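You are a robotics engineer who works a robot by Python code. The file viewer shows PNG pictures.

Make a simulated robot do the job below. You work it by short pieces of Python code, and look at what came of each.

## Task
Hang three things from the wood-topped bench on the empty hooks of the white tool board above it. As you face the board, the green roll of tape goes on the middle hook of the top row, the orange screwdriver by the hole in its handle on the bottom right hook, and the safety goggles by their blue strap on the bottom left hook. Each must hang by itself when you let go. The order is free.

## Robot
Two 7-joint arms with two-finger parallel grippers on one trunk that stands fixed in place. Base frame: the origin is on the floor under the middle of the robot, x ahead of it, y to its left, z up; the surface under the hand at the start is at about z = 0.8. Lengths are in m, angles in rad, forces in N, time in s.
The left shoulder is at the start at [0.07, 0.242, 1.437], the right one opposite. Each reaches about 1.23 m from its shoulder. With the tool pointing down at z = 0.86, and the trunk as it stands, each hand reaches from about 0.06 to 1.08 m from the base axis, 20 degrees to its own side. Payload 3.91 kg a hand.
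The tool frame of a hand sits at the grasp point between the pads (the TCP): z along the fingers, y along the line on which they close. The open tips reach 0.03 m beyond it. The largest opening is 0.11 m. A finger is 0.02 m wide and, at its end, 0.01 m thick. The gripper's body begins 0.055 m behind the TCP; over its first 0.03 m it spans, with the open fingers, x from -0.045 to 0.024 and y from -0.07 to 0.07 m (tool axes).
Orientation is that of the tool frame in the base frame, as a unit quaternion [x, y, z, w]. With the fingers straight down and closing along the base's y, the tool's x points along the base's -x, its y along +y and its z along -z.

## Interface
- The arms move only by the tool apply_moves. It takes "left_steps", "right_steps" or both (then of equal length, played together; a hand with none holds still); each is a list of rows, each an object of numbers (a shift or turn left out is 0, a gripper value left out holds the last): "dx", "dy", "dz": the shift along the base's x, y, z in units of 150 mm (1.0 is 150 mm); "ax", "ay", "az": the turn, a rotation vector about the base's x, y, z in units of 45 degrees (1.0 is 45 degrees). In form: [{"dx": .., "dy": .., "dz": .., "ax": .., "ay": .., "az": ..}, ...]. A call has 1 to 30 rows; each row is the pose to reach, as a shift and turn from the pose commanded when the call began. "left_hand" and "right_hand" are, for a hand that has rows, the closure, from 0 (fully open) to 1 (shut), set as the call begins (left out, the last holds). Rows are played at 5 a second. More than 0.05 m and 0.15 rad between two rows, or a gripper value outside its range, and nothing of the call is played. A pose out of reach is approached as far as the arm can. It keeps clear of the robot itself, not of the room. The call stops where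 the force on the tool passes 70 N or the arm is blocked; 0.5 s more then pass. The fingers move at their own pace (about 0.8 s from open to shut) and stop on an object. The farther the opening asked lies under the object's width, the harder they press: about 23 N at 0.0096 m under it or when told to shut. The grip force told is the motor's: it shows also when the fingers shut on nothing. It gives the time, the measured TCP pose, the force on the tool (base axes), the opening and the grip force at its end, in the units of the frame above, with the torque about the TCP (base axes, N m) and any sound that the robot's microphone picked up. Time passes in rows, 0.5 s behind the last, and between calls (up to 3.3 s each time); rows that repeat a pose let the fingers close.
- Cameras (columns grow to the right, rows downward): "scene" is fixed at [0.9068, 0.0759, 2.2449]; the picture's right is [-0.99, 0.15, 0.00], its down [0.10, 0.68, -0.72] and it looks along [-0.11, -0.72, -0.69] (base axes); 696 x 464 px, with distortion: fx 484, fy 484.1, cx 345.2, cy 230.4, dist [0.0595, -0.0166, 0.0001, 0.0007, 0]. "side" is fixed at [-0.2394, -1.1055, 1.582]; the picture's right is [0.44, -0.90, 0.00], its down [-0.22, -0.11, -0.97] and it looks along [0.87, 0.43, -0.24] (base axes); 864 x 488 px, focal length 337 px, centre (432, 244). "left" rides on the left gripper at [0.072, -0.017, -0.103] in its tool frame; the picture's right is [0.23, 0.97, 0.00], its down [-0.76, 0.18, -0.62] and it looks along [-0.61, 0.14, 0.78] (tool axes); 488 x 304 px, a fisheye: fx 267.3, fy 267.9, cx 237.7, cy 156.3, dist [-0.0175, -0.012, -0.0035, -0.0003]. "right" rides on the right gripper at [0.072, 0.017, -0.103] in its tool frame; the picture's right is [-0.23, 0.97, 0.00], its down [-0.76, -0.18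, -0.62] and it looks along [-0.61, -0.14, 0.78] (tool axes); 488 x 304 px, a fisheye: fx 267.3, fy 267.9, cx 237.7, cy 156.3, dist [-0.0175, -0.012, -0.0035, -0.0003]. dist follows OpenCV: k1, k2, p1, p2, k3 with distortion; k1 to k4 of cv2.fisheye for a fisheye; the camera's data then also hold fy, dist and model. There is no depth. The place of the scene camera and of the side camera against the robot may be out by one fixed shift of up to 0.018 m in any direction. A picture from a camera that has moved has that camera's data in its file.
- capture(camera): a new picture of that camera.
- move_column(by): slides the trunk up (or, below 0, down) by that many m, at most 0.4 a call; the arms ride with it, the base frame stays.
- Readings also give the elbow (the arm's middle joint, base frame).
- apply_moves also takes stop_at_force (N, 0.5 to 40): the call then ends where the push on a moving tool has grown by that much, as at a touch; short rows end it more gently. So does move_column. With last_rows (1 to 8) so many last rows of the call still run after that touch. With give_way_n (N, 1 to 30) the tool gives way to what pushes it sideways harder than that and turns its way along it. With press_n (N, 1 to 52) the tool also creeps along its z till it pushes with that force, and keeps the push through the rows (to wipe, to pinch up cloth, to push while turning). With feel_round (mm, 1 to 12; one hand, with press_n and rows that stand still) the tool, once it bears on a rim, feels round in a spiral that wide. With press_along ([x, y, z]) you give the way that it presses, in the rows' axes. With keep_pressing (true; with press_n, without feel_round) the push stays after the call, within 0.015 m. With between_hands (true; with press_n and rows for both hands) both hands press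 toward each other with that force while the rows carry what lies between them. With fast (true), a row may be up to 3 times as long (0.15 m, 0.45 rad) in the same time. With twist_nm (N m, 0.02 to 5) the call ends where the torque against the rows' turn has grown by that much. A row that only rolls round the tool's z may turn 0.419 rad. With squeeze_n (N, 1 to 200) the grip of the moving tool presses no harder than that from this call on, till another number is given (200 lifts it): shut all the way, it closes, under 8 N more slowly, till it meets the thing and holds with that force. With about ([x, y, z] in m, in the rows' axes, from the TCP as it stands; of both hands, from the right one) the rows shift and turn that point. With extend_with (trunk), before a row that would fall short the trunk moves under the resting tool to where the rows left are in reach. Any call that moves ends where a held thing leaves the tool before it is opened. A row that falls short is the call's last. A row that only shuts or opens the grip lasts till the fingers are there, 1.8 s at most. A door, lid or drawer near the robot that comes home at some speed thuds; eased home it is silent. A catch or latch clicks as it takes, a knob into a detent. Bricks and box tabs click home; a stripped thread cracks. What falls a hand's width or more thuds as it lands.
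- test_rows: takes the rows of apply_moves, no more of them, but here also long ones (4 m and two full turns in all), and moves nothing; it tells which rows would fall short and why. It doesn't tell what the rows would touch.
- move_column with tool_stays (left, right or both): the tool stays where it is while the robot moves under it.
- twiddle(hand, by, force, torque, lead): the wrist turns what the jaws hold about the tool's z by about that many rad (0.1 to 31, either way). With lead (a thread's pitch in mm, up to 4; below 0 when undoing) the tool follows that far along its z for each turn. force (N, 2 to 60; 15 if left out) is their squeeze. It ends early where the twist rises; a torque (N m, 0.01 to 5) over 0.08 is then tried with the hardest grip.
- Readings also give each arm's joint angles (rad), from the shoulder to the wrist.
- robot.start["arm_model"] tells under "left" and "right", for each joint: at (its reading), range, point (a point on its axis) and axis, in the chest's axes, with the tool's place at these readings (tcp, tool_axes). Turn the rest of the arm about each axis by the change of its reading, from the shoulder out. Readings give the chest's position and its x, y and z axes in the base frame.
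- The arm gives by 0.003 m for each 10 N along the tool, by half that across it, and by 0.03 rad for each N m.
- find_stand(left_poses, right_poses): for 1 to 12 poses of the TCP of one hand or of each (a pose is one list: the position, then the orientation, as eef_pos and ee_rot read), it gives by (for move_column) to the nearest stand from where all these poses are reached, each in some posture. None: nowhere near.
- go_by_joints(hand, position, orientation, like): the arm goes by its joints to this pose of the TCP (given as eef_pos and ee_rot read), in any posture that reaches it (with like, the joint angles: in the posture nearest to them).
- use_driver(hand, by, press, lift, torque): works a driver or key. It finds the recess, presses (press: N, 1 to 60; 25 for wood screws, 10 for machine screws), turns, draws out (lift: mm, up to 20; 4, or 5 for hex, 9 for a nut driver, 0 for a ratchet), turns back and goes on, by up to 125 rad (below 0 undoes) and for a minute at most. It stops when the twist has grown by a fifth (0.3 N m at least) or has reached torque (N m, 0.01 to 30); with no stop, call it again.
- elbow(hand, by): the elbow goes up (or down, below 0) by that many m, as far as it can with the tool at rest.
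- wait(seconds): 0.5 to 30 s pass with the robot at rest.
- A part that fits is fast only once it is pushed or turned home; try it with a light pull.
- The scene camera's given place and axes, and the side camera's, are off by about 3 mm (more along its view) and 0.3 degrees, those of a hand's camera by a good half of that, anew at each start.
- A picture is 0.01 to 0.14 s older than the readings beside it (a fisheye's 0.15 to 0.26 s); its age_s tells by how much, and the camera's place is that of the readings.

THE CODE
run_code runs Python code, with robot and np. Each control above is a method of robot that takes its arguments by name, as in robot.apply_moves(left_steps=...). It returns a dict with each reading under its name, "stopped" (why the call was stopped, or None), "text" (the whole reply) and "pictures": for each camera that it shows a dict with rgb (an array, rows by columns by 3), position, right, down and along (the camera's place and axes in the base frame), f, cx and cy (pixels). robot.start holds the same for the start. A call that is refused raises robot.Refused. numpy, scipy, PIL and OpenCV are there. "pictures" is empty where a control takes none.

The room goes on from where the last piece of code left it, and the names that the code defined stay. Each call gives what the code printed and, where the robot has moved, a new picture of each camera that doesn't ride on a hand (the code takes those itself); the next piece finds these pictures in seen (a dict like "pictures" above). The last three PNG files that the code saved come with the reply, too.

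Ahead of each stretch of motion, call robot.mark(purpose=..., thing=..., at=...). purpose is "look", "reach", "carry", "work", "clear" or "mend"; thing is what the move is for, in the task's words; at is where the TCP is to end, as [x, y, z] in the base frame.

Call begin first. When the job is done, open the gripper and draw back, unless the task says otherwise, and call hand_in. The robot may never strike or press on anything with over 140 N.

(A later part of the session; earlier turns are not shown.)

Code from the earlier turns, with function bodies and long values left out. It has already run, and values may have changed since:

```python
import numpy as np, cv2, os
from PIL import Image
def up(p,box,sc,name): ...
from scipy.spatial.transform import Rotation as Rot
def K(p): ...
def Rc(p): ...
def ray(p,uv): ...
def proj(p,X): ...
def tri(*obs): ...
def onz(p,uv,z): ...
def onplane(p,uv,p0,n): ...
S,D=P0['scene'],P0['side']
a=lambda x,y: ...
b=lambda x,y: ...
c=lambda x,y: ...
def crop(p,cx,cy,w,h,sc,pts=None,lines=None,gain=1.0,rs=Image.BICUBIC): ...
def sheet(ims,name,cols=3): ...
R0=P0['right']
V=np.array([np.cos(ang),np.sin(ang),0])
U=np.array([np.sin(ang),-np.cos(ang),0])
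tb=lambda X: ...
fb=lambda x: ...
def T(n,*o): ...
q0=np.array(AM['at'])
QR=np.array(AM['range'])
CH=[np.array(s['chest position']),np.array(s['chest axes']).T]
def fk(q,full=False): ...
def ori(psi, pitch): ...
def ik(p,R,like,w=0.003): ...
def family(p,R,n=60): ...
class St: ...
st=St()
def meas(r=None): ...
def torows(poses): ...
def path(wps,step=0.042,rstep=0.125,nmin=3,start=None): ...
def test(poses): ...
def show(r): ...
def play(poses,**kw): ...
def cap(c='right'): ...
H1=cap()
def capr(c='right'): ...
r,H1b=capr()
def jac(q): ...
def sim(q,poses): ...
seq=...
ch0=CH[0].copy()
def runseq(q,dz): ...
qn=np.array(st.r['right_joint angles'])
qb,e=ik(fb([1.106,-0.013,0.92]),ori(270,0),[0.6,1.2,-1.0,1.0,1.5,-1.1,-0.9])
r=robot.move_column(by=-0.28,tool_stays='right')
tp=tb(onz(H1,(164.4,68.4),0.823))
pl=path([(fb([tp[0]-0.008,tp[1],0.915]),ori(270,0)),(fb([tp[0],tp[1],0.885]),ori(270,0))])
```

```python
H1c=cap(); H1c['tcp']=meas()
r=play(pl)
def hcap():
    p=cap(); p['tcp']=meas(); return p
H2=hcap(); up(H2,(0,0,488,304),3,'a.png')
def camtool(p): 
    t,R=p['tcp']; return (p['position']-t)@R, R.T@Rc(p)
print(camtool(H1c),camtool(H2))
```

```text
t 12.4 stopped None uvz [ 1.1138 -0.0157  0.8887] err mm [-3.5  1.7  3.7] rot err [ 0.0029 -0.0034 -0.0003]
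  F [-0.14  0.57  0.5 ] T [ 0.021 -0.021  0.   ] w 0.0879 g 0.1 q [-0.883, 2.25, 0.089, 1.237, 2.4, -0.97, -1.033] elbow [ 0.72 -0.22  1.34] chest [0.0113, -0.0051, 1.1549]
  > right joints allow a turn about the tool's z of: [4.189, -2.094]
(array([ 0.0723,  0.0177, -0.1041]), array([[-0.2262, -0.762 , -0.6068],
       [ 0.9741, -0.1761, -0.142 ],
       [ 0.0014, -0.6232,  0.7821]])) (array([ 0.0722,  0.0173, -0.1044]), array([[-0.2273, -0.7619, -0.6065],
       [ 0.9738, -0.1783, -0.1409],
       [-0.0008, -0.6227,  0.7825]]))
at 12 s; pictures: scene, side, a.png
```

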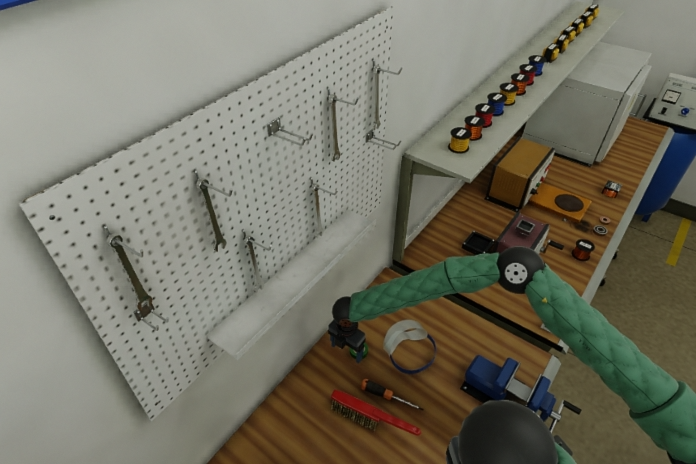

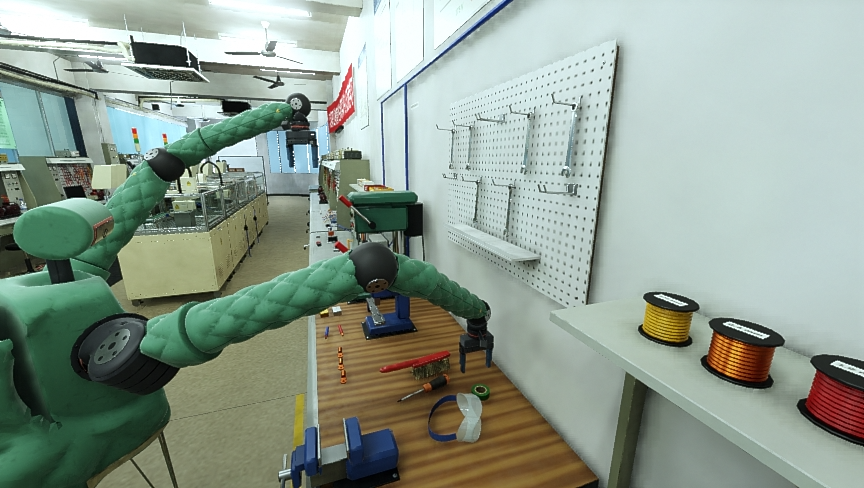

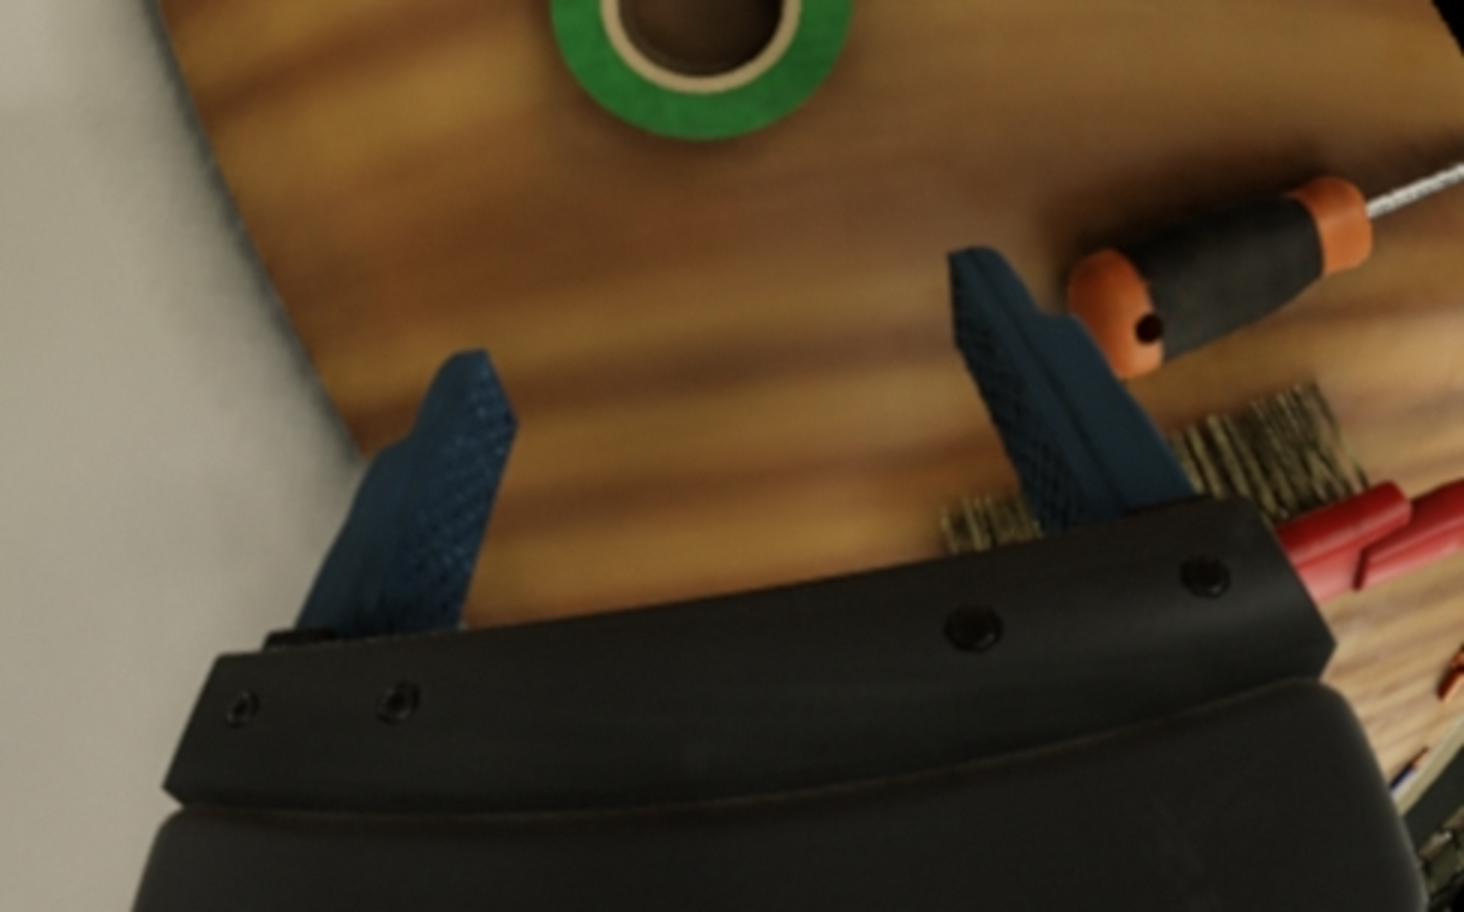

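```python
print(r['text'])
S2,D2=seen['scene'],seen['side']
H2b=hcap()
sheet([crop(p,380,365,130,110,5) for p in (S,S2)]+[crop(p,450,390,130,110,5) for p in (D,D2)],'a.png',2)
sheet([Image.fromarray(p['rgb']) for p in (H1,H1c,H2,H2b)],'b.png',2)
print([k for k in r['pictures']])
print(np.array([tb(p) for p,R in pl]))
```

```text
t: 12.4
left_eef_pos: [0.7323, -0.1033, 1.5785]
left_ee_rot: [0.0, 1.0, 0.0, 0.0]
left_ft_force: [-0.4, 0.5, -0.3]
left_torque: [0.0, 0.02, -0.05]
left_width: 0.1099
left_grasp_force: 0.0
left_joint angles: [2.431, 0.087, -1.777, 0.96, -0.785, 1.951, -2.203]
left_elbow: [0.4284, 0.252, 1.5598]
right_eef_pos: [0.7806, -0.7946, 0.8887]
right_ee_rot: [-0.385, 0.923, -0.001, 0.002]
right_ft_force: [0.3, 0.5, 0.5]
right_torque: [0.0, -0.03, 0.0]
right_width: 0.0879
right_grasp_force: 0.1
right_joint angles: [-0.883, 2.25, 0.089, 1.237, 2.4, -0.97, -1.033]
right_elbow: [0.3578, -0.6613, 1.3442]
right joints allow a turn about the tool's z of: [4.189, -2.094]
trunk travel left (down, up): [-0.602, 0.338]
chest position: [0.0113, -0.0051, 1.1549]
chest axes: [[1.0, 0.0001, -0.0092], [-0.0001, 1.0, 0.005], [0.0092, -0.005, 0.9999]]
[]
[[ 1.0541 -0.0157  0.9678]
 [ 1.0774 -0.0166  0.9537]
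 [ 1.1048 -0.0174  0.9237]
 [ 1.1148 -0.0174  0.8984]
 [ 1.1173 -0.0174  0.885 ]]
at 12 s; pictures: a.png, b.png
```

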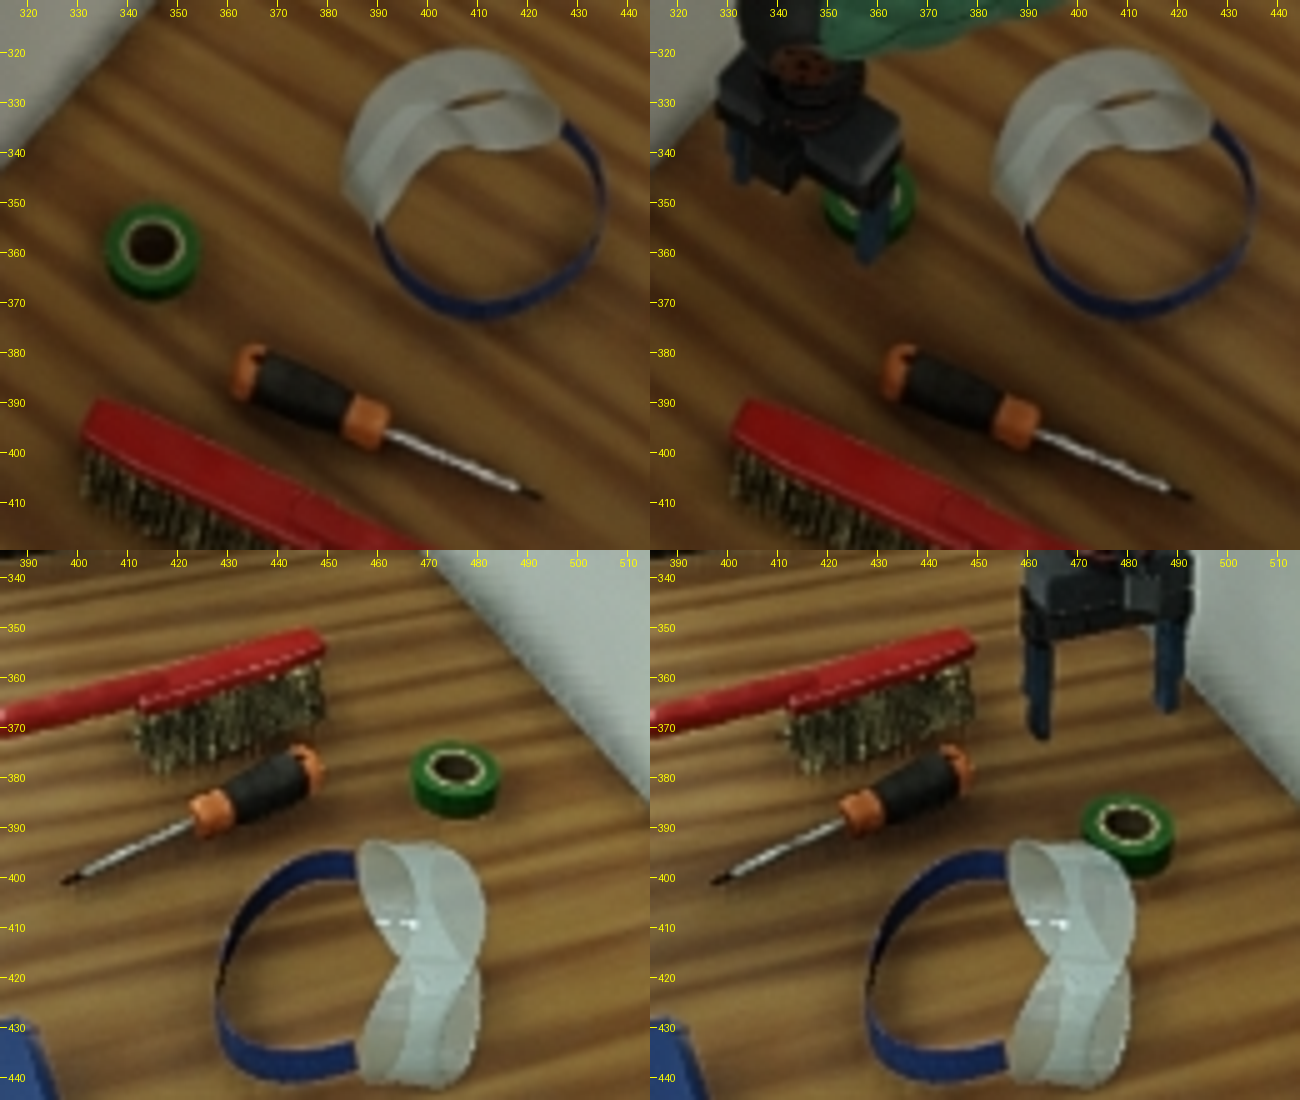

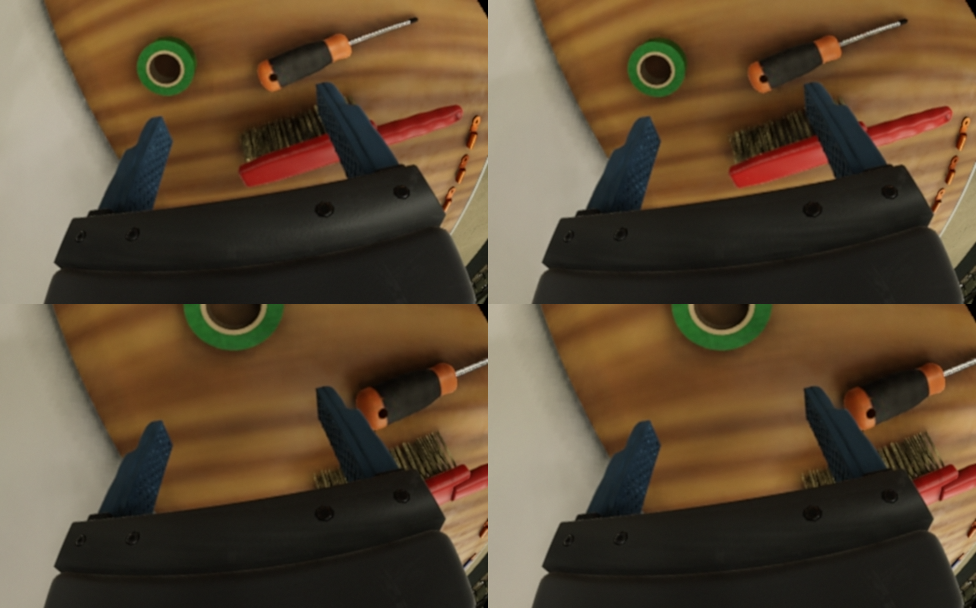

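```python
from scipy import ndimage as ni
def darkblob(p,c,rad=8,thr=None):
    im=p['rgb'].astype(float);g=im[...,1]+im[...,0]*0.5
    yy,xx=np.mgrid[:g.shape[0],:g.shape[1]];m=(xx-c[0])**2+(yy-c[1])**2<rad**2
    lo=g[m].min();thr=thr or lo+25
    l,n=ni.label(m&(g<thr));k=l[int(round(c[1])),int(round(c[0]))];mm=l==k
    return np.array([xx[mm].mean(),yy[mm].mean()]),2*np.sqrt(mm.sum()/np.pi)
h1=darkblob(H1,(272.8,77));h1c=darkblob(H1c,(275,78));h2=darkblob(H2,(382.7,109));print(h1,h1c,h2)
T('hole',(H1,h1[0]),(H2,h2[0]));T('hole',(H1c,h1c[0]),(H2,h2[0]))
def greenedge(p,box=None):
    im=p['rgb'].astype(float);g=im[...,1]-im[...,0]
    G=cv2.resize(g,None,fx=4,fy=4,interpolation=cv2.INTER_CUBIC)
    m=(G>15).astype(np.uint8);l,n=ni.label(m);k=np.argmax(np.bincount(l.ravel())[1:])+1
    cs,_=cv2.findContours((l==k).astype(np.uint8),cv2.RETR_LIST,cv2.CHAIN_APPROX_NONE)
    e=(np.vstack([x[:,0] for x in cs])+.5)/4-.5
    return e[(e[:,1]>1)][::6]
def fitc(P):
    A=np.c_[2*P[:,:2],np.ones(len(P))];x=np.linalg.lstsq(A,(P[:,:2]**2).sum(1),rcond=None)[0];return x[:2],np.sqrt(x[2]+x[:2]@x[:2])
for p,c0 in ((H1,(164.4,68.4)),(H1c,(168,69)),(H2,(233,0))):
    e=greenedge(p)
    for z in (0.818,0.826):
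        P=np.array([tb(onz(p,q,z)) for q in e]);c=tb(onz(p,c0,z));d=np.linalg.norm(P-c,axis=1)
        print(z,fitc(P[d<0.025]),fitc(P[d>0.026]))
print(tb(onz(D2,(480,389),0.826))-tb(onz(D,(475.5,378),0.826)))
t,R=meas();print('tips side',proj(D2,[t+R@[0,y,0.03] for y in (-0.049,0.049)]),'scene',proj(S2,[t+R@[0,y,0.03] for y in (-0.049,0.049)]))
print(proj(H2,[t+R@[x,y,0.03] for y in (-0.044,0.044) for x in (-.01,.01)])*3)
```

```text
(array([273.3214,  77.    ]), np.float64(5.970821321441846)) (array([275.4828,  78.2414]), np.float64(6.076507779746499)) (array([382.7551, 108.8571]), np.float64(7.898654169668588))
hole base [ 0.7292 -0.7027  0.8386] uvz [1.0126 0.0134 0.8386] [0.0002 0.0002]
hole base [ 0.7289 -0.7017  0.837 ] uvz [1.0116 0.0139 0.837 ] [0.0002 0.0002]
0.818 (array([ 1.1193, -0.0156]), np.float64(0.020917545404553397)) (array([ 1.1177, -0.0168]), np.float64(0.032014506198783946))
0.826 (array([ 1.1163, -0.0178]), np.float64(0.020273185130261277)) (array([ 1.1148, -0.019 ]), np.float64(0.031028306546916545))
0.818 (array([ 1.1176, -0.0155]), np.float64(0.020844401216361816)) (array([ 1.1161, -0.0167]), np.float64(0.03173316979445943))
0.826 (array([ 1.1146, -0.0177]), np.float64(0.020201303608433238)) (array([ 1.1132, -0.0189]), np.float64(0.03075412869013686))
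0.818 (array([ 1.1027, -0.074 ]), np.float64(0.021018064975493644)) (array([ 1.1028, -0.0741]), np.float64(0.031430889960651465))
0.826 (array([ 1.1024, -0.0747]), np.float64(0.020056139804995106)) (array([ 1.1025, -0.0747]), np.float64(0.02999240529428728))
[-0.0123 -0.0588  0.    ]
tips side [[491.5143 367.0307]
 [466.6896 372.6226]] scene [[332.7052 343.779 ]
 [356.7714 359.3699]]
[[516.2251 420.1829]
 [480.9052 339.47  ]
 [940.6011 336.7962]
 [931.4993 244.4212]]
at 12 s; pictures: none, as the robot has not moved
```

```python
def sync(): st.p,st.R=meas()
sync()
G=fb([1.1025,-0.0745,0.840])
robot.mark(purpose='reach',thing='green roll of tape',at=[float(x) for x in G])
r=play(path([(fb([1.103,-0.070,0.868]),ori(270,0)),(G,ori(270,0))],step=0.02))
H3=hcap(); up(H3,(0,0,488,304),2,'a.png')
e=greenedge(H3)
for z in (0.822,0.826):
    P=np.array([tb(onz(H3,q,z)) for q in e]);d=np.linalg.norm(P[:,:2]-tb(G)[:2],axis=1)
    print(z,fitc(P[d<0.025]),fitc(P[d>0.026]))
```

```text
t 14.2 stopped None uvz [ 1.1031 -0.0755  0.8391] err mm [ 0.6 -1.  -0.9] rot err [-0.0014  0.0071  0.0016]
  F [0.71 0.28 0.1 ] T [-0.035  0.007  0.02 ] w 0.0879 g 0.0 q [-0.892, 2.173, 0.058, 1.264, 2.36, -0.918, -1.068] elbow [ 0.72 -0.25  1.32] chest [0.0101, -0.006, 1.1576]
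  > right joints allow a turn about the tool's z of: [4.363, -2.094]
0.822 (array([ 1.1044, -0.0751]), np.float64(0.02002266516455107)) (array([ 1.1042, -0.0761]), np.float64(0.029904555865640843))
0.826 (array([ 1.1028, -0.0755]), np.float64(0.020313387107672283)) (array([ 1.1037, -0.0786]), np.float64(0.028858540502480233))
at 14 s; pictures: scene, side, a.png
```

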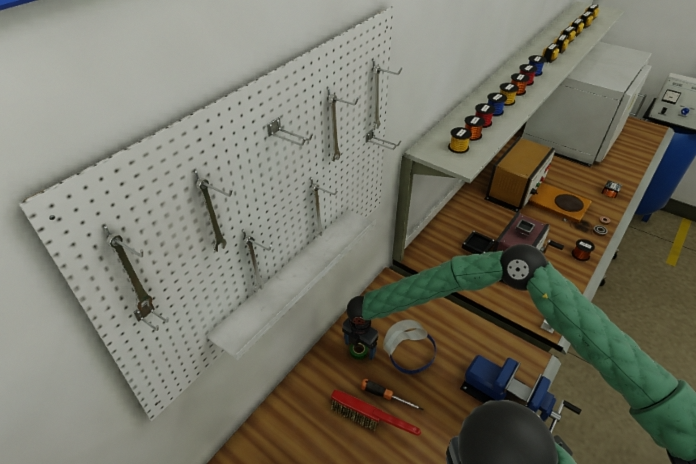

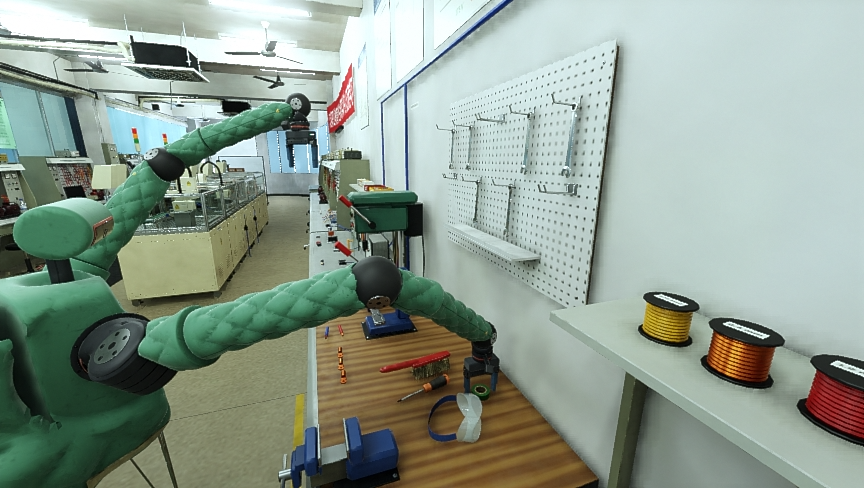

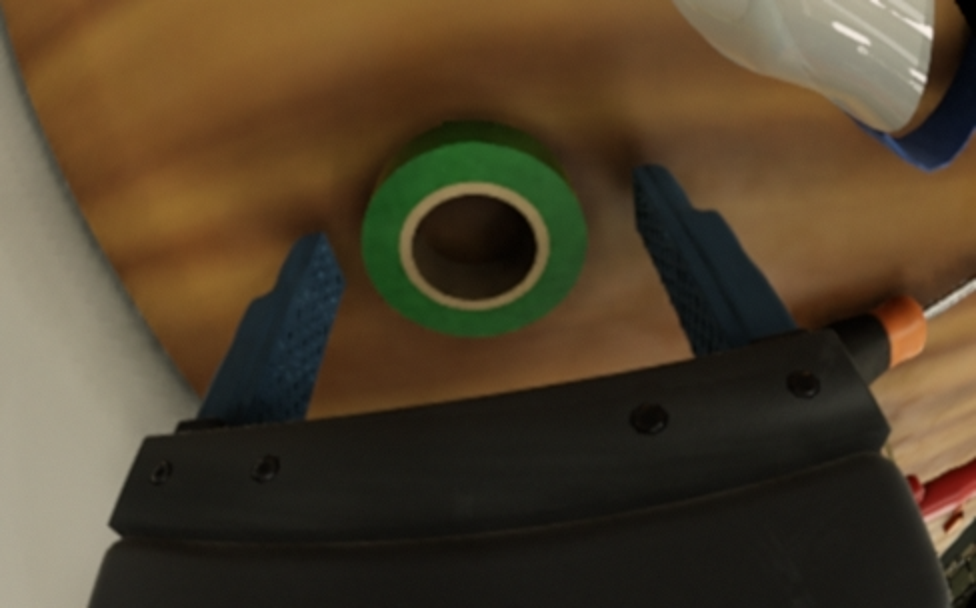

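```python
r=play([(st.p,st.R)],right_hand=1.0)
H4=hcap()
assert 0.05<r['right_width']<0.066
robot.mark(purpose='carry',thing='green roll of tape',at=[float(x) for x in fb([1.15,0.085,1.70])])
pl=path([(fb([1.095,-0.072,0.92]),ori(270,0)),(fb([0.98,-0.02,1.2]),ori(270,30))]);test(pl)
r=play(pl)
r=robot.move_column(by=0.15); st.r=r; sync(); show(r)
H5=hcap(); sheet([Image.fromarray(p['rgb']) for p in (H4,H5)],'a.png',2)
pl=path([(fb([0.98,0.04,1.58]),ori(270,55)),(fb([1.02,0.082,1.76]),ori(270,65))]);test(pl+[(fb([1.1,0.085,1.76]),ori(270,55)),(fb([1.15,0.085,1.70]),ori(270,90))])
```

```text
t 15.2 stopped None uvz [ 1.1026 -0.0757  0.8393] err mm [ 0.1 -1.2 -0.7] rot err [ 0.0034  0.0029 -0.0003]
  F [ 0.14 -0.71  1.3 ] T [ 0.035 -0.021  0.01 ] w 0.061 g 23.0 q [-0.888, 2.168, 0.058, 1.267, 2.356, -0.915, -1.068] elbow [ 0.72 -0.25  1.32] chest [0.0101, -0.0059, 1.1576]
  > right_mean force: [-0.14, -0.22, 0.25]
  > right joints allow a turn about the tool's z of: [4.363, -2.094]
12 rows: every row is in reach
t 18.8 stopped None uvz [ 0.9794 -0.0205  1.1982] err mm [-0.6 -0.5 -1.8] rot err [ 0.0009  0.0107 -0.001 ]
  F [ 0.99 -0.29 -0.5 ] T [ 0.014 -0.014 -0.01 ] w 0.061 g 23.1 q [-0.047, 2.297, -0.148, 1.824, 1.77, -0.951, -0.463] elbow [ 0.54 -0.37  1.51] chest [0.0098, -0.0048, 1.1552]
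  > right joints allow a turn about the tool's z of: [3.491, -2.443]
t 21.2 stopped None uvz [ 0.9811 -0.021   1.3463] err mm [0. 0. 0.] rot err [0. 0. 0.]
  F [ 0.35 -0.5  -0.9 ] T [ 0.014 -0.014  0.   ] w 0.061 g 23.2 q [-0.047, 2.295, -0.148, 1.826, 1.768, -0.953, -0.463] elbow [ 0.54 -0.38  1.66] chest [0.0102, -0.0055, 1.3055]
15 rows: every row is in reach
at 21 s; pictures: scene, side, a.png
```

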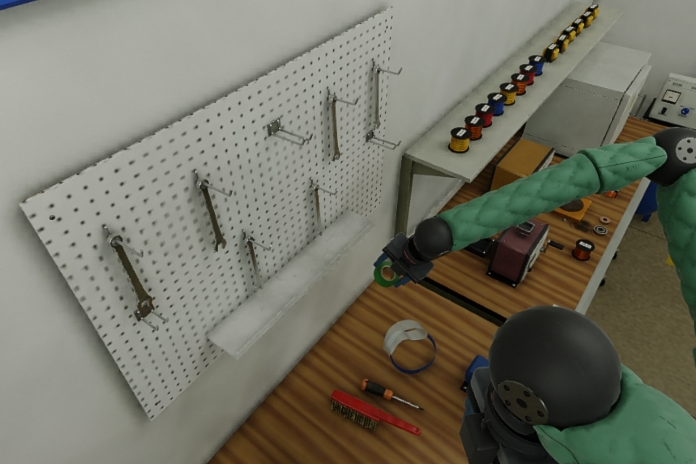

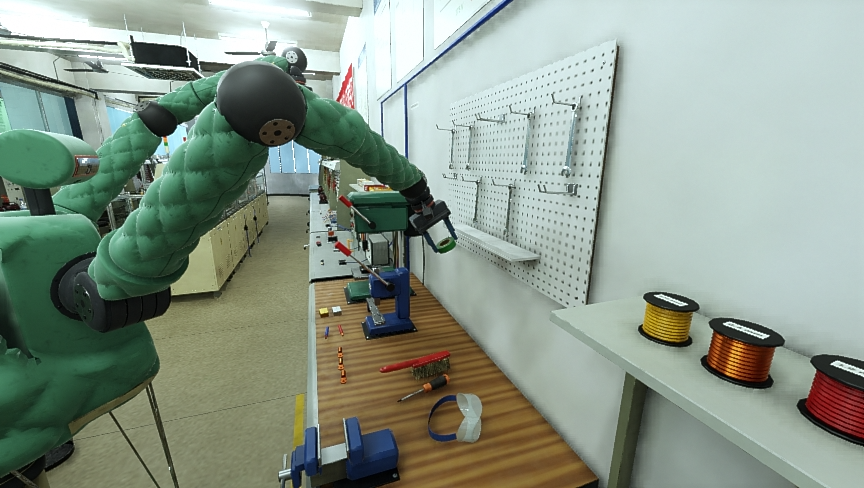

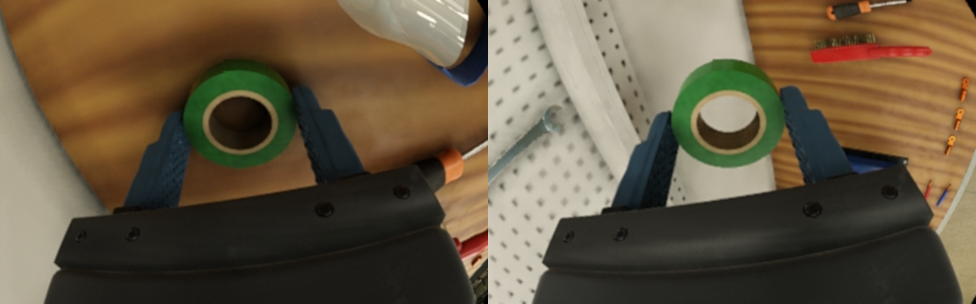

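```python
CT,CR=camtool(H2)
def vcam(p,R,img=None):
    c=dict(H2);c['position']=p+R@CT;M=R@CR;c['right'],c['down'],c['along']=M.T
    if img is not None:c['rgb']=img['rgb']
    return c
def hookl(vc,z,ub=1.141,ur=1.222):
    return [fb([[ub-0.008,vc+d,z+0.0165],[ub,vc+d,z],[(ub+ur)/2,vc+d,z-0.0025],[ur,vc+d,z-0.005]]) for d in (-0.011,0.011)]
ims=[]
for p,pi in [([1.02,0.06,1.62],60),([1.04,0.075,1.68],62),([1.05,0.08,1.72],60),([1.07,0.081,1.75],55),([1.09,0.081,1.765],55),([1.04,0.08,1.68],72)]:
    ims.append(crop(vcam(fb(p),ori(270,pi),H5),244,152,488,304,1,lines=hookl(0.081,1.712)))
sheet(ims,'a.png',3)
```

```text
at 21 s; pictures: a.png
```

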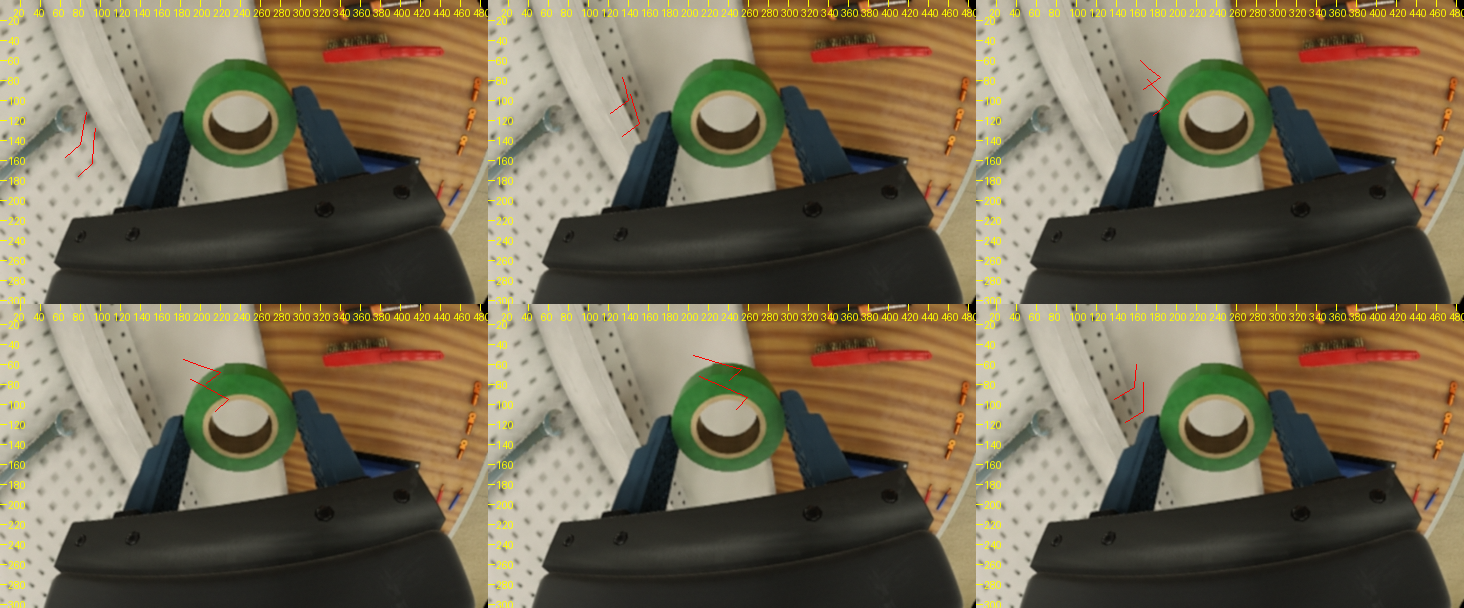

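```python
pl=path([(fb([0.99,0.04,1.56]),ori(270,52)),(fb([1.05,0.078,1.69]),ori(270,60))])
r=play(pl)
H6=hcap(); crop(H6,244,152,488,304,3,lines=hookl(0.081,1.712)).save('a.png'); crop(H6,140,100,110,110,9).save('b.png')
```

```text
t 23.9 stopped None uvz [1.0502 0.0775 1.6907] err mm [ 0.2 -0.5  0.7] rot err [-0.0007 -0.0069  0.0026]
  F [ 0.42 -0.   -0.1 ] T [-0.014  0.    -0.02 ] w 0.061 g 22.8 q [-0.218, 2.335, 0.428, 1.428, 1.403, -1.164, -0.497] elbow [ 0.57 -0.31  1.68] chest [0.0126, -0.0057, 1.3048]
  > right joints allow a turn about the tool's z of: [3.491, -2.443]
at 24 s; pictures: scene, side, a.png, b.png
```

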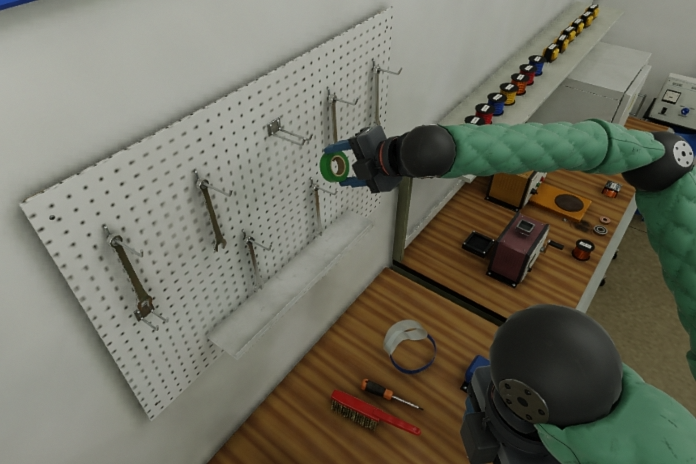

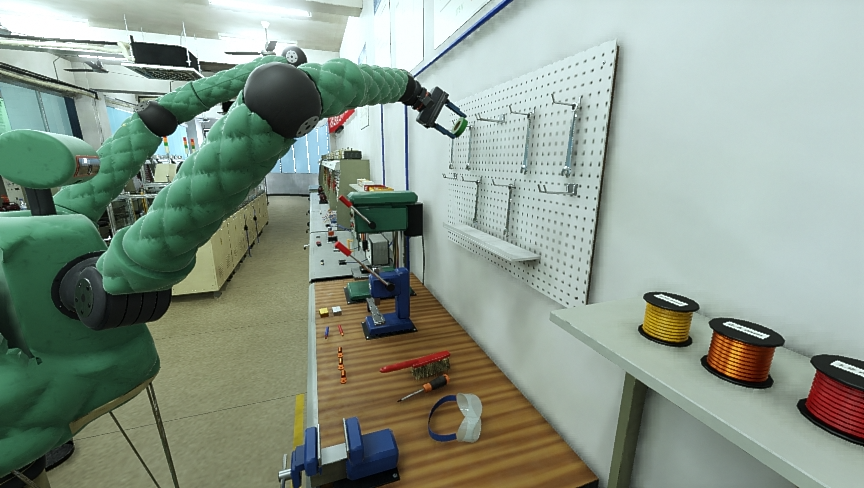

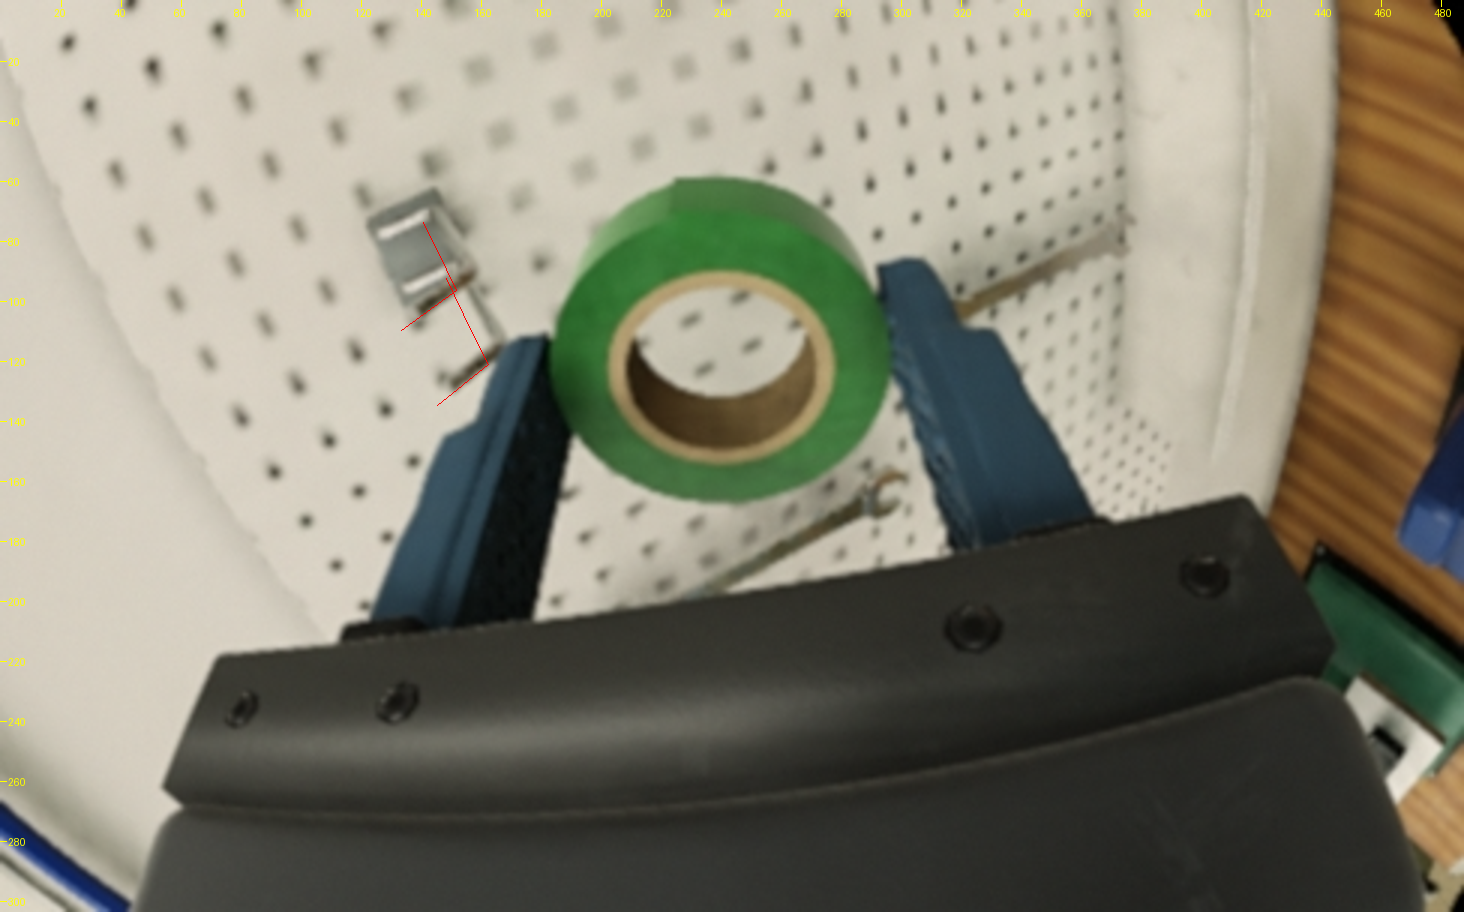

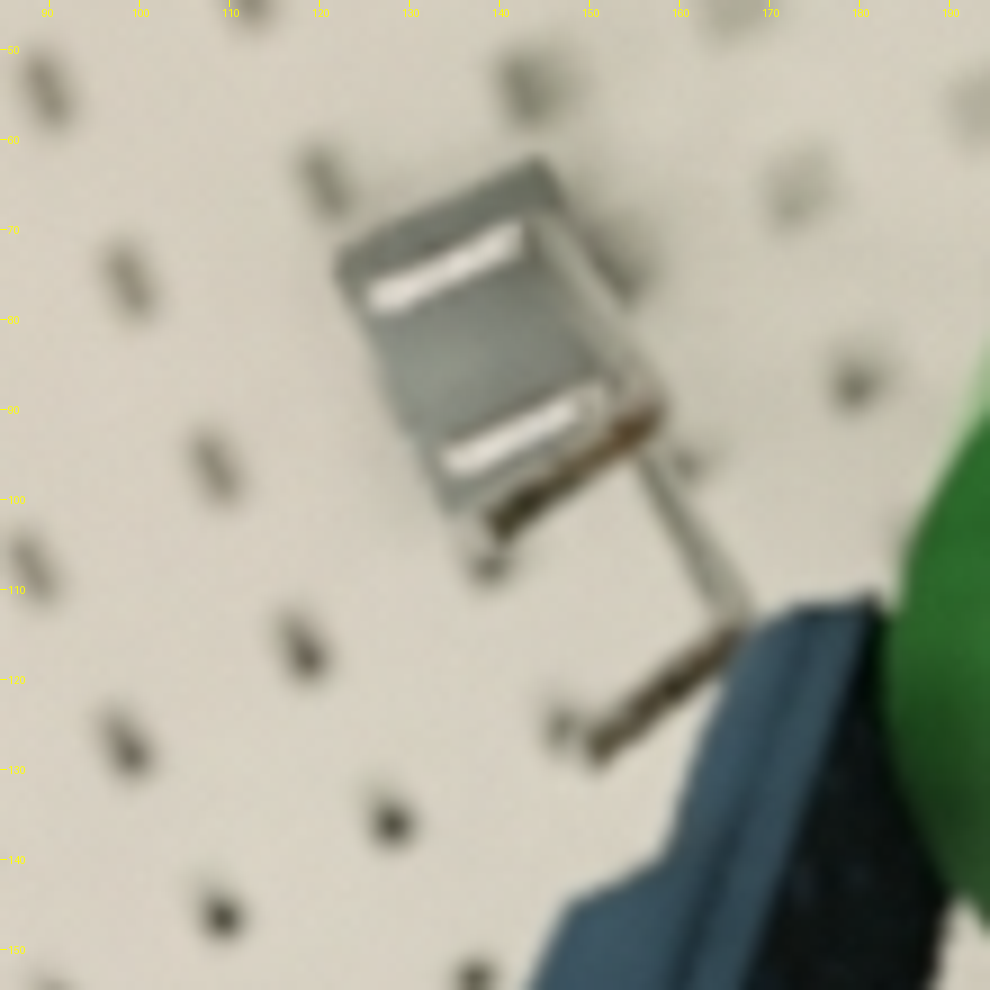

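```python
S6,D6=cap('scene'),cap('side')
def toolcam(p):
    c=dict(p);c['position']=CT;c['right'],c['down'],c['along']=CR.T;return c
Ht=toolcam(H6)
pts=np.array([(627,368),(722,286),(818,366),(720,450),(655,312),(790,310),(655,425),(790,425)])/3-1/3
for z in (0.013,0.015,0.017):
    P=np.array([onz(Ht,q,z) for q in pts]);P2=np.array([onz(Ht,q/3-1/3,z) for q in np.array([(551,365),(722,211),(891,355),(722,502),(600,455),(845,452)])]);print(z,fitc(P),fitc(P2))
t,R=H6['tcp']
circ=lambda c,r:np.array([[c[0]+r*np.cos(a),c[1]+r*np.sin(a),c[2]] for a in np.linspace(0,6.284,30)])
L=[t+circ([0,0,z],r)@R.T for z,r in ((0.015,0.031),(0.015,0.0165),(0.034,0.031))]
sheet([crop(S6,322,152,70,70,9),crop(D6,470,122,45,45,14),crop(S6,322,152,70,70,9,lines=L),crop(D6,470,122,45,45,14,lines=L)],'a.png',2)
```

```text
0.013 (array([0.0015, 0.0024]), np.float64(0.016401114175919718)) (array([0.0019, 0.0022]), np.float64(0.02916662190211212))
0.015 (array([0.0003, 0.0022]), np.float64(0.016680590598720214)) (array([0.0007, 0.002 ]), np.float64(0.029663623695218633))
0.017 (array([-0.0009,  0.0019]), np.float64(0.01696006702152069)) (array([-0.0005,  0.0017]), np.float64(0.030160625488325127))
at 24 s; pictures: a.png
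```

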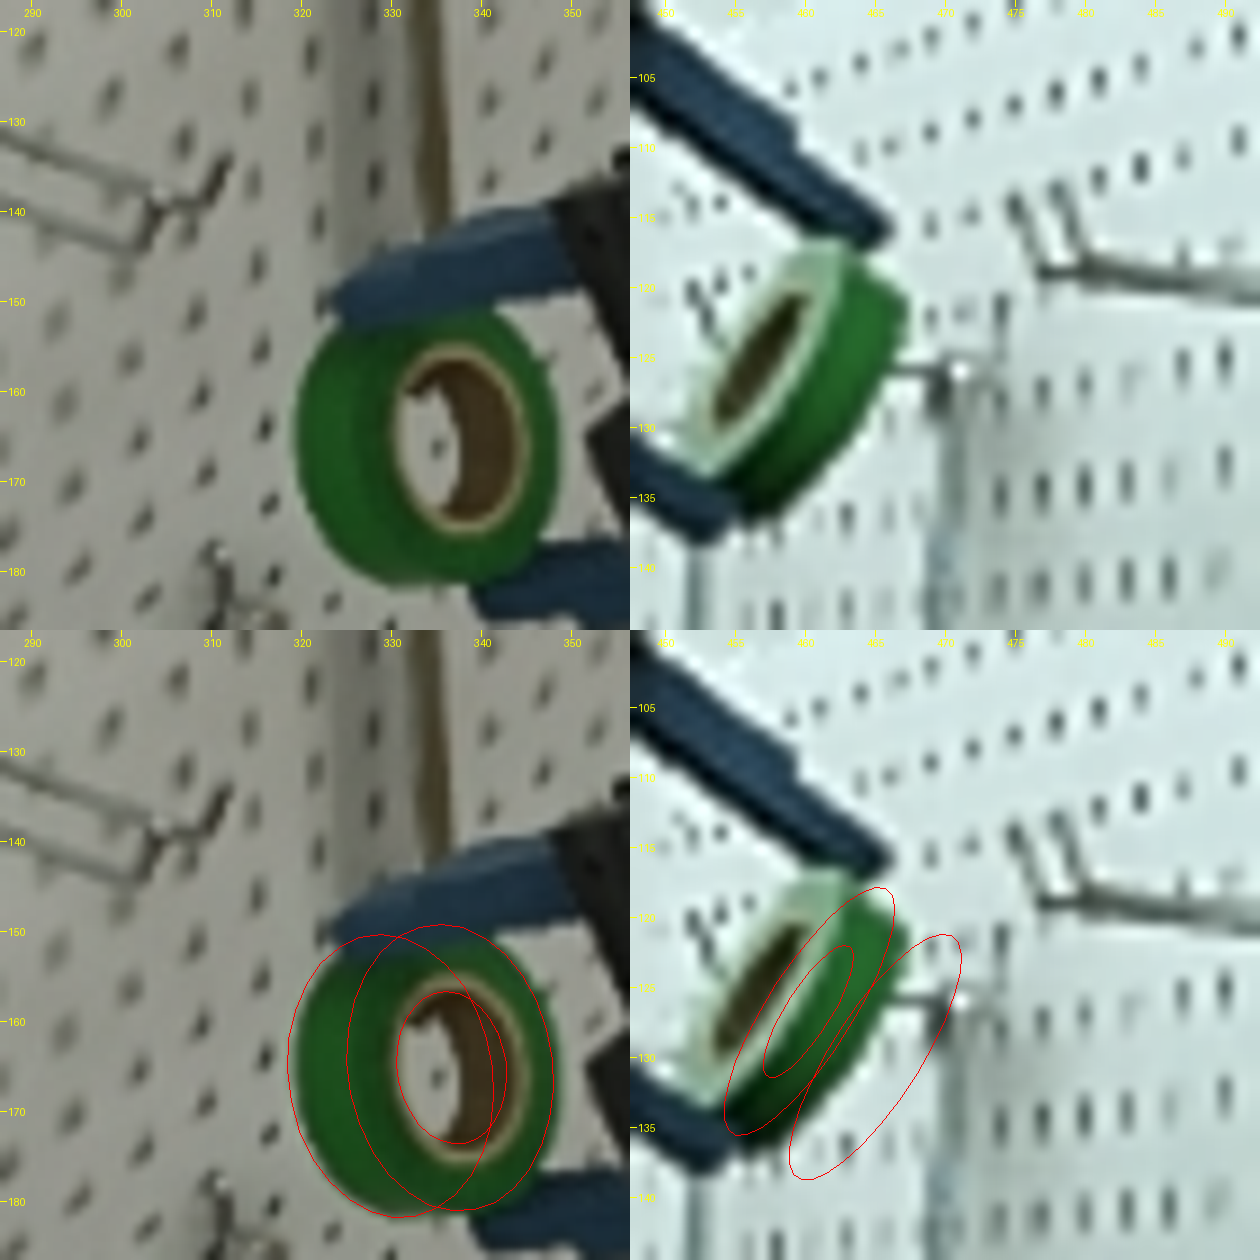

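```python
Xt=T('tape fixed',(S6,(337.8,165.2)),(D6,(456.8,125.0)))
Xtrue=t+R@[-0.0005,0.0005,0.0165]; print('true',tb(Xtrue),'shift',tb(Xtrue-Xt))
def shifted(p,uv,X):
    o,d=ray(p,uv);c=dict(p);e=(X-o)-d*((X-o)@d);c['position']=p['position']+e;return c
Ss,Ds=shifted(S,(337.8,165.2),Xtrue),shifted(D,(456.8,125.0),Xtrue)
O={'Ltip':[(304.3,138.5),(474.8,113.5),(150,128.3)],'Lbend':[(301.5,144.7),(477,119),(167.3,113.8)],'Rtip':[(311.8,134),(478,112.8),(138.8,103.6)],'Rbend':[(309.5,139.3),(480,118.3),(157,90)],'Rroot':[(279.3,128.3),(502.6,121),(144.5,69.7)],'Lroot':[(272,133.3),(499,121),(151.5,88.5)]}
for n,o in O.items():
    T(n+' fix',(Ss,o[0]),(Ds,o[1]));T(n+' all',(Ss,o[0]),(Ds,o[1]),(H6,o[2]))
for v in (0.065,0.067,0.069):
    A=[tb(onplane(H6,O[k][2],fb([0,v,0]),V)) for k in ('Rtip','Rbend','Rroot')];print(v,A)
for u in (1.138,1.142):
    print([tb(onplane(H6,O[k][2],fb([u,0,0]),U)) for k in ('Lbend','Rbend')],[tb(onplane(H6,O[k][2],fb([u-.008,0,0]),U)) for k in ('Ltip','Rtip')])
```

```text
tape fixed base [ 0.8094 -0.682   1.6897] uvz [1.0551 0.0845 1.6897] [0.0009 0.0009]
true [1.0643 0.078  1.6821] shift [ 0.0092 -0.0065 -0.0076]
Ltip fix base [ 0.8711 -0.7319  1.7221] uvz [1.134  0.0925 1.7221] [0.0015 0.0015]
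Ltip all base [ 0.8704 -0.7331  1.7223] uvz [1.1343 0.0912 1.7223] [0.0011 0.0022 0.0016]
Lbend fix base [ 0.8773 -0.7376  1.7053] uvz [1.1424 0.0928 1.7053] [0.001 0.001]
Lbend all base [ 0.8763 -0.7392  1.7052] uvz [1.1428 0.091  1.7052] [0.001  0.002  0.0018]
Rtip fix base [ 0.8551 -0.7479  1.7212] uvz [1.1339 0.0699 1.7212] [0.0011 0.0011]
Rtip all base [ 0.8547 -0.7485  1.7218] uvz [1.134  0.0692 1.7218] [0.0006 0.0018 0.0016]
Rbend fix base [ 0.8598 -0.7538  1.7052] uvz [1.1414 0.069  1.7052] [0.0015 0.0015]
Rbend all base [ 0.8595 -0.7544  1.7056] uvz [1.1415 0.0683 1.7056] [0.001  0.0021 0.0013]
Rroot fix base [ 0.9177 -0.8121  1.6999] uvz [1.2235 0.0683 1.6999] [0.0014 0.0014]
Rroot all base [ 0.9178 -0.812   1.7006] uvz [1.2235 0.0684 1.7006] [0.0009 0.002  0.0012]
Lroot fix base [ 0.9335 -0.7951  1.7012] uvz [1.2228 0.0914 1.7012] [0.0003 0.0003]
Lroot all base [ 0.9331 -0.7957  1.7015] uvz [1.2229 0.0908 1.7015] [0.0004 0.0008 0.0011]
0.065 [array([1.1246, 0.065 , 1.7234]), array([1.1339, 0.065 , 1.7075]), array([1.2096, 0.065 , 1.7031])]
0.067 [array([1.1304, 0.067 , 1.7232]), array([1.14  , 0.067 , 1.7068]), array([1.2183, 0.067 , 1.7023])]
0.069 [array([1.1362, 0.069 , 1.7231]), array([1.1461, 0.069 , 1.7061]), array([1.2269, 0.069 , 1.7014])]
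[array([1.138 , 0.0871, 1.7066]), array([1.138 , 0.0663, 1.707 ])] [array([1.13  , 0.0877, 1.7233]), array([1.13  , 0.0669, 1.7232])]
[array([1.142 , 0.0889, 1.7061]), array([1.142 , 0.0677, 1.7066])] [array([1.134 , 0.0896, 1.7232]), array([1.134 , 0.0682, 1.7231])]
at 24 s; pictures: none, as the robot has not moved
```

```python
def pose_for(pt_uvz,R,off): return (fb(pt_uvz)-R@np.array(off),R)
toff=[-0.0003,0.0007,0.026]; vc=0.0795
tp=lambda u,z,pi:pose_for([u,vc,z],ori(270,pi),toff)
pl=path([tp(1.092,1.722,60),tp(1.138-0.024*.866,1.714+0.012,60)],step=0.02)
r=play(pl)
H7=hcap();S7,D7=cap('scene'),cap('side')
sheet([crop(H7,230,100,200,160,4,lines=hookl(vc,1.7058,1.142,1.223)),crop(S7,300,135,70,60,10),crop(D7,474,114,50,42,14)],'a.png',3)
t,R=meas();print(tb(t+R@toff))
```

```text
t 25.5 stopped None uvz [1.0956 0.0794 1.7417] err mm [0.5 0.2 2.1] rot err [-0.0014 -0.0085  0.0022]
  F [ 0.14 -0.28 -0.2 ] T [0.021 0.035 0.03 ] w 0.061 g 23.1 q [-0.314, 2.391, 0.483, 1.204, 1.485, -1.14, -0.646] elbow [ 0.58 -0.27  1.68] chest [0.013, -0.0056, 1.3048]
  > right joints allow a turn about the tool's z of: [3.665, -2.269]
[1.1179 0.0797 1.7283]
at 25 s; pictures: scene, side
```

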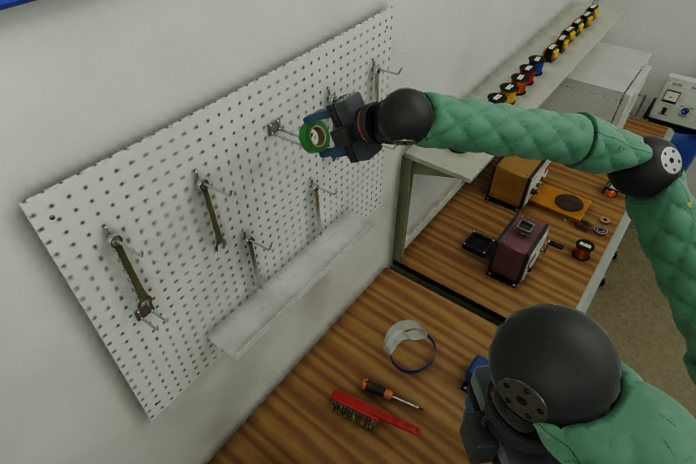

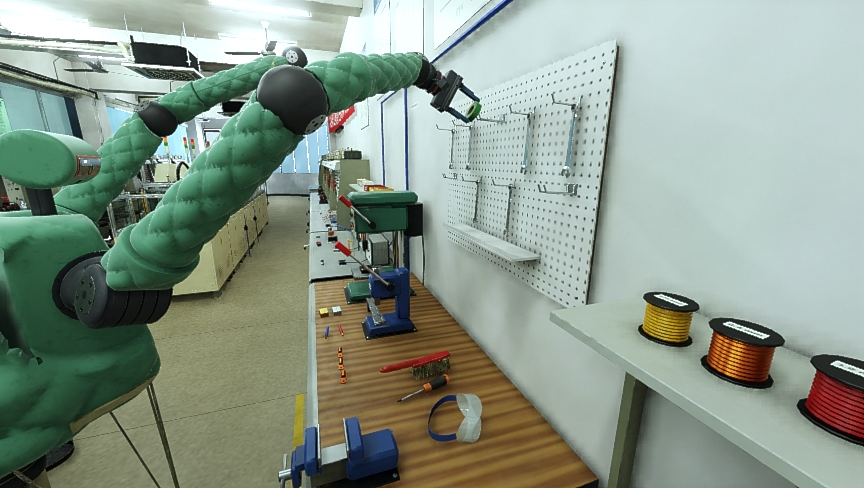

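```python
sheet([crop(H7,230,100,200,160,3,lines=hookl(vc,1.7058,1.142,1.223)),crop(S7,300,135,60,48,10),crop(D7,474,114,50,40,12)],'b.png',2)
```

```text
at 25 s; pictures: b.png
```

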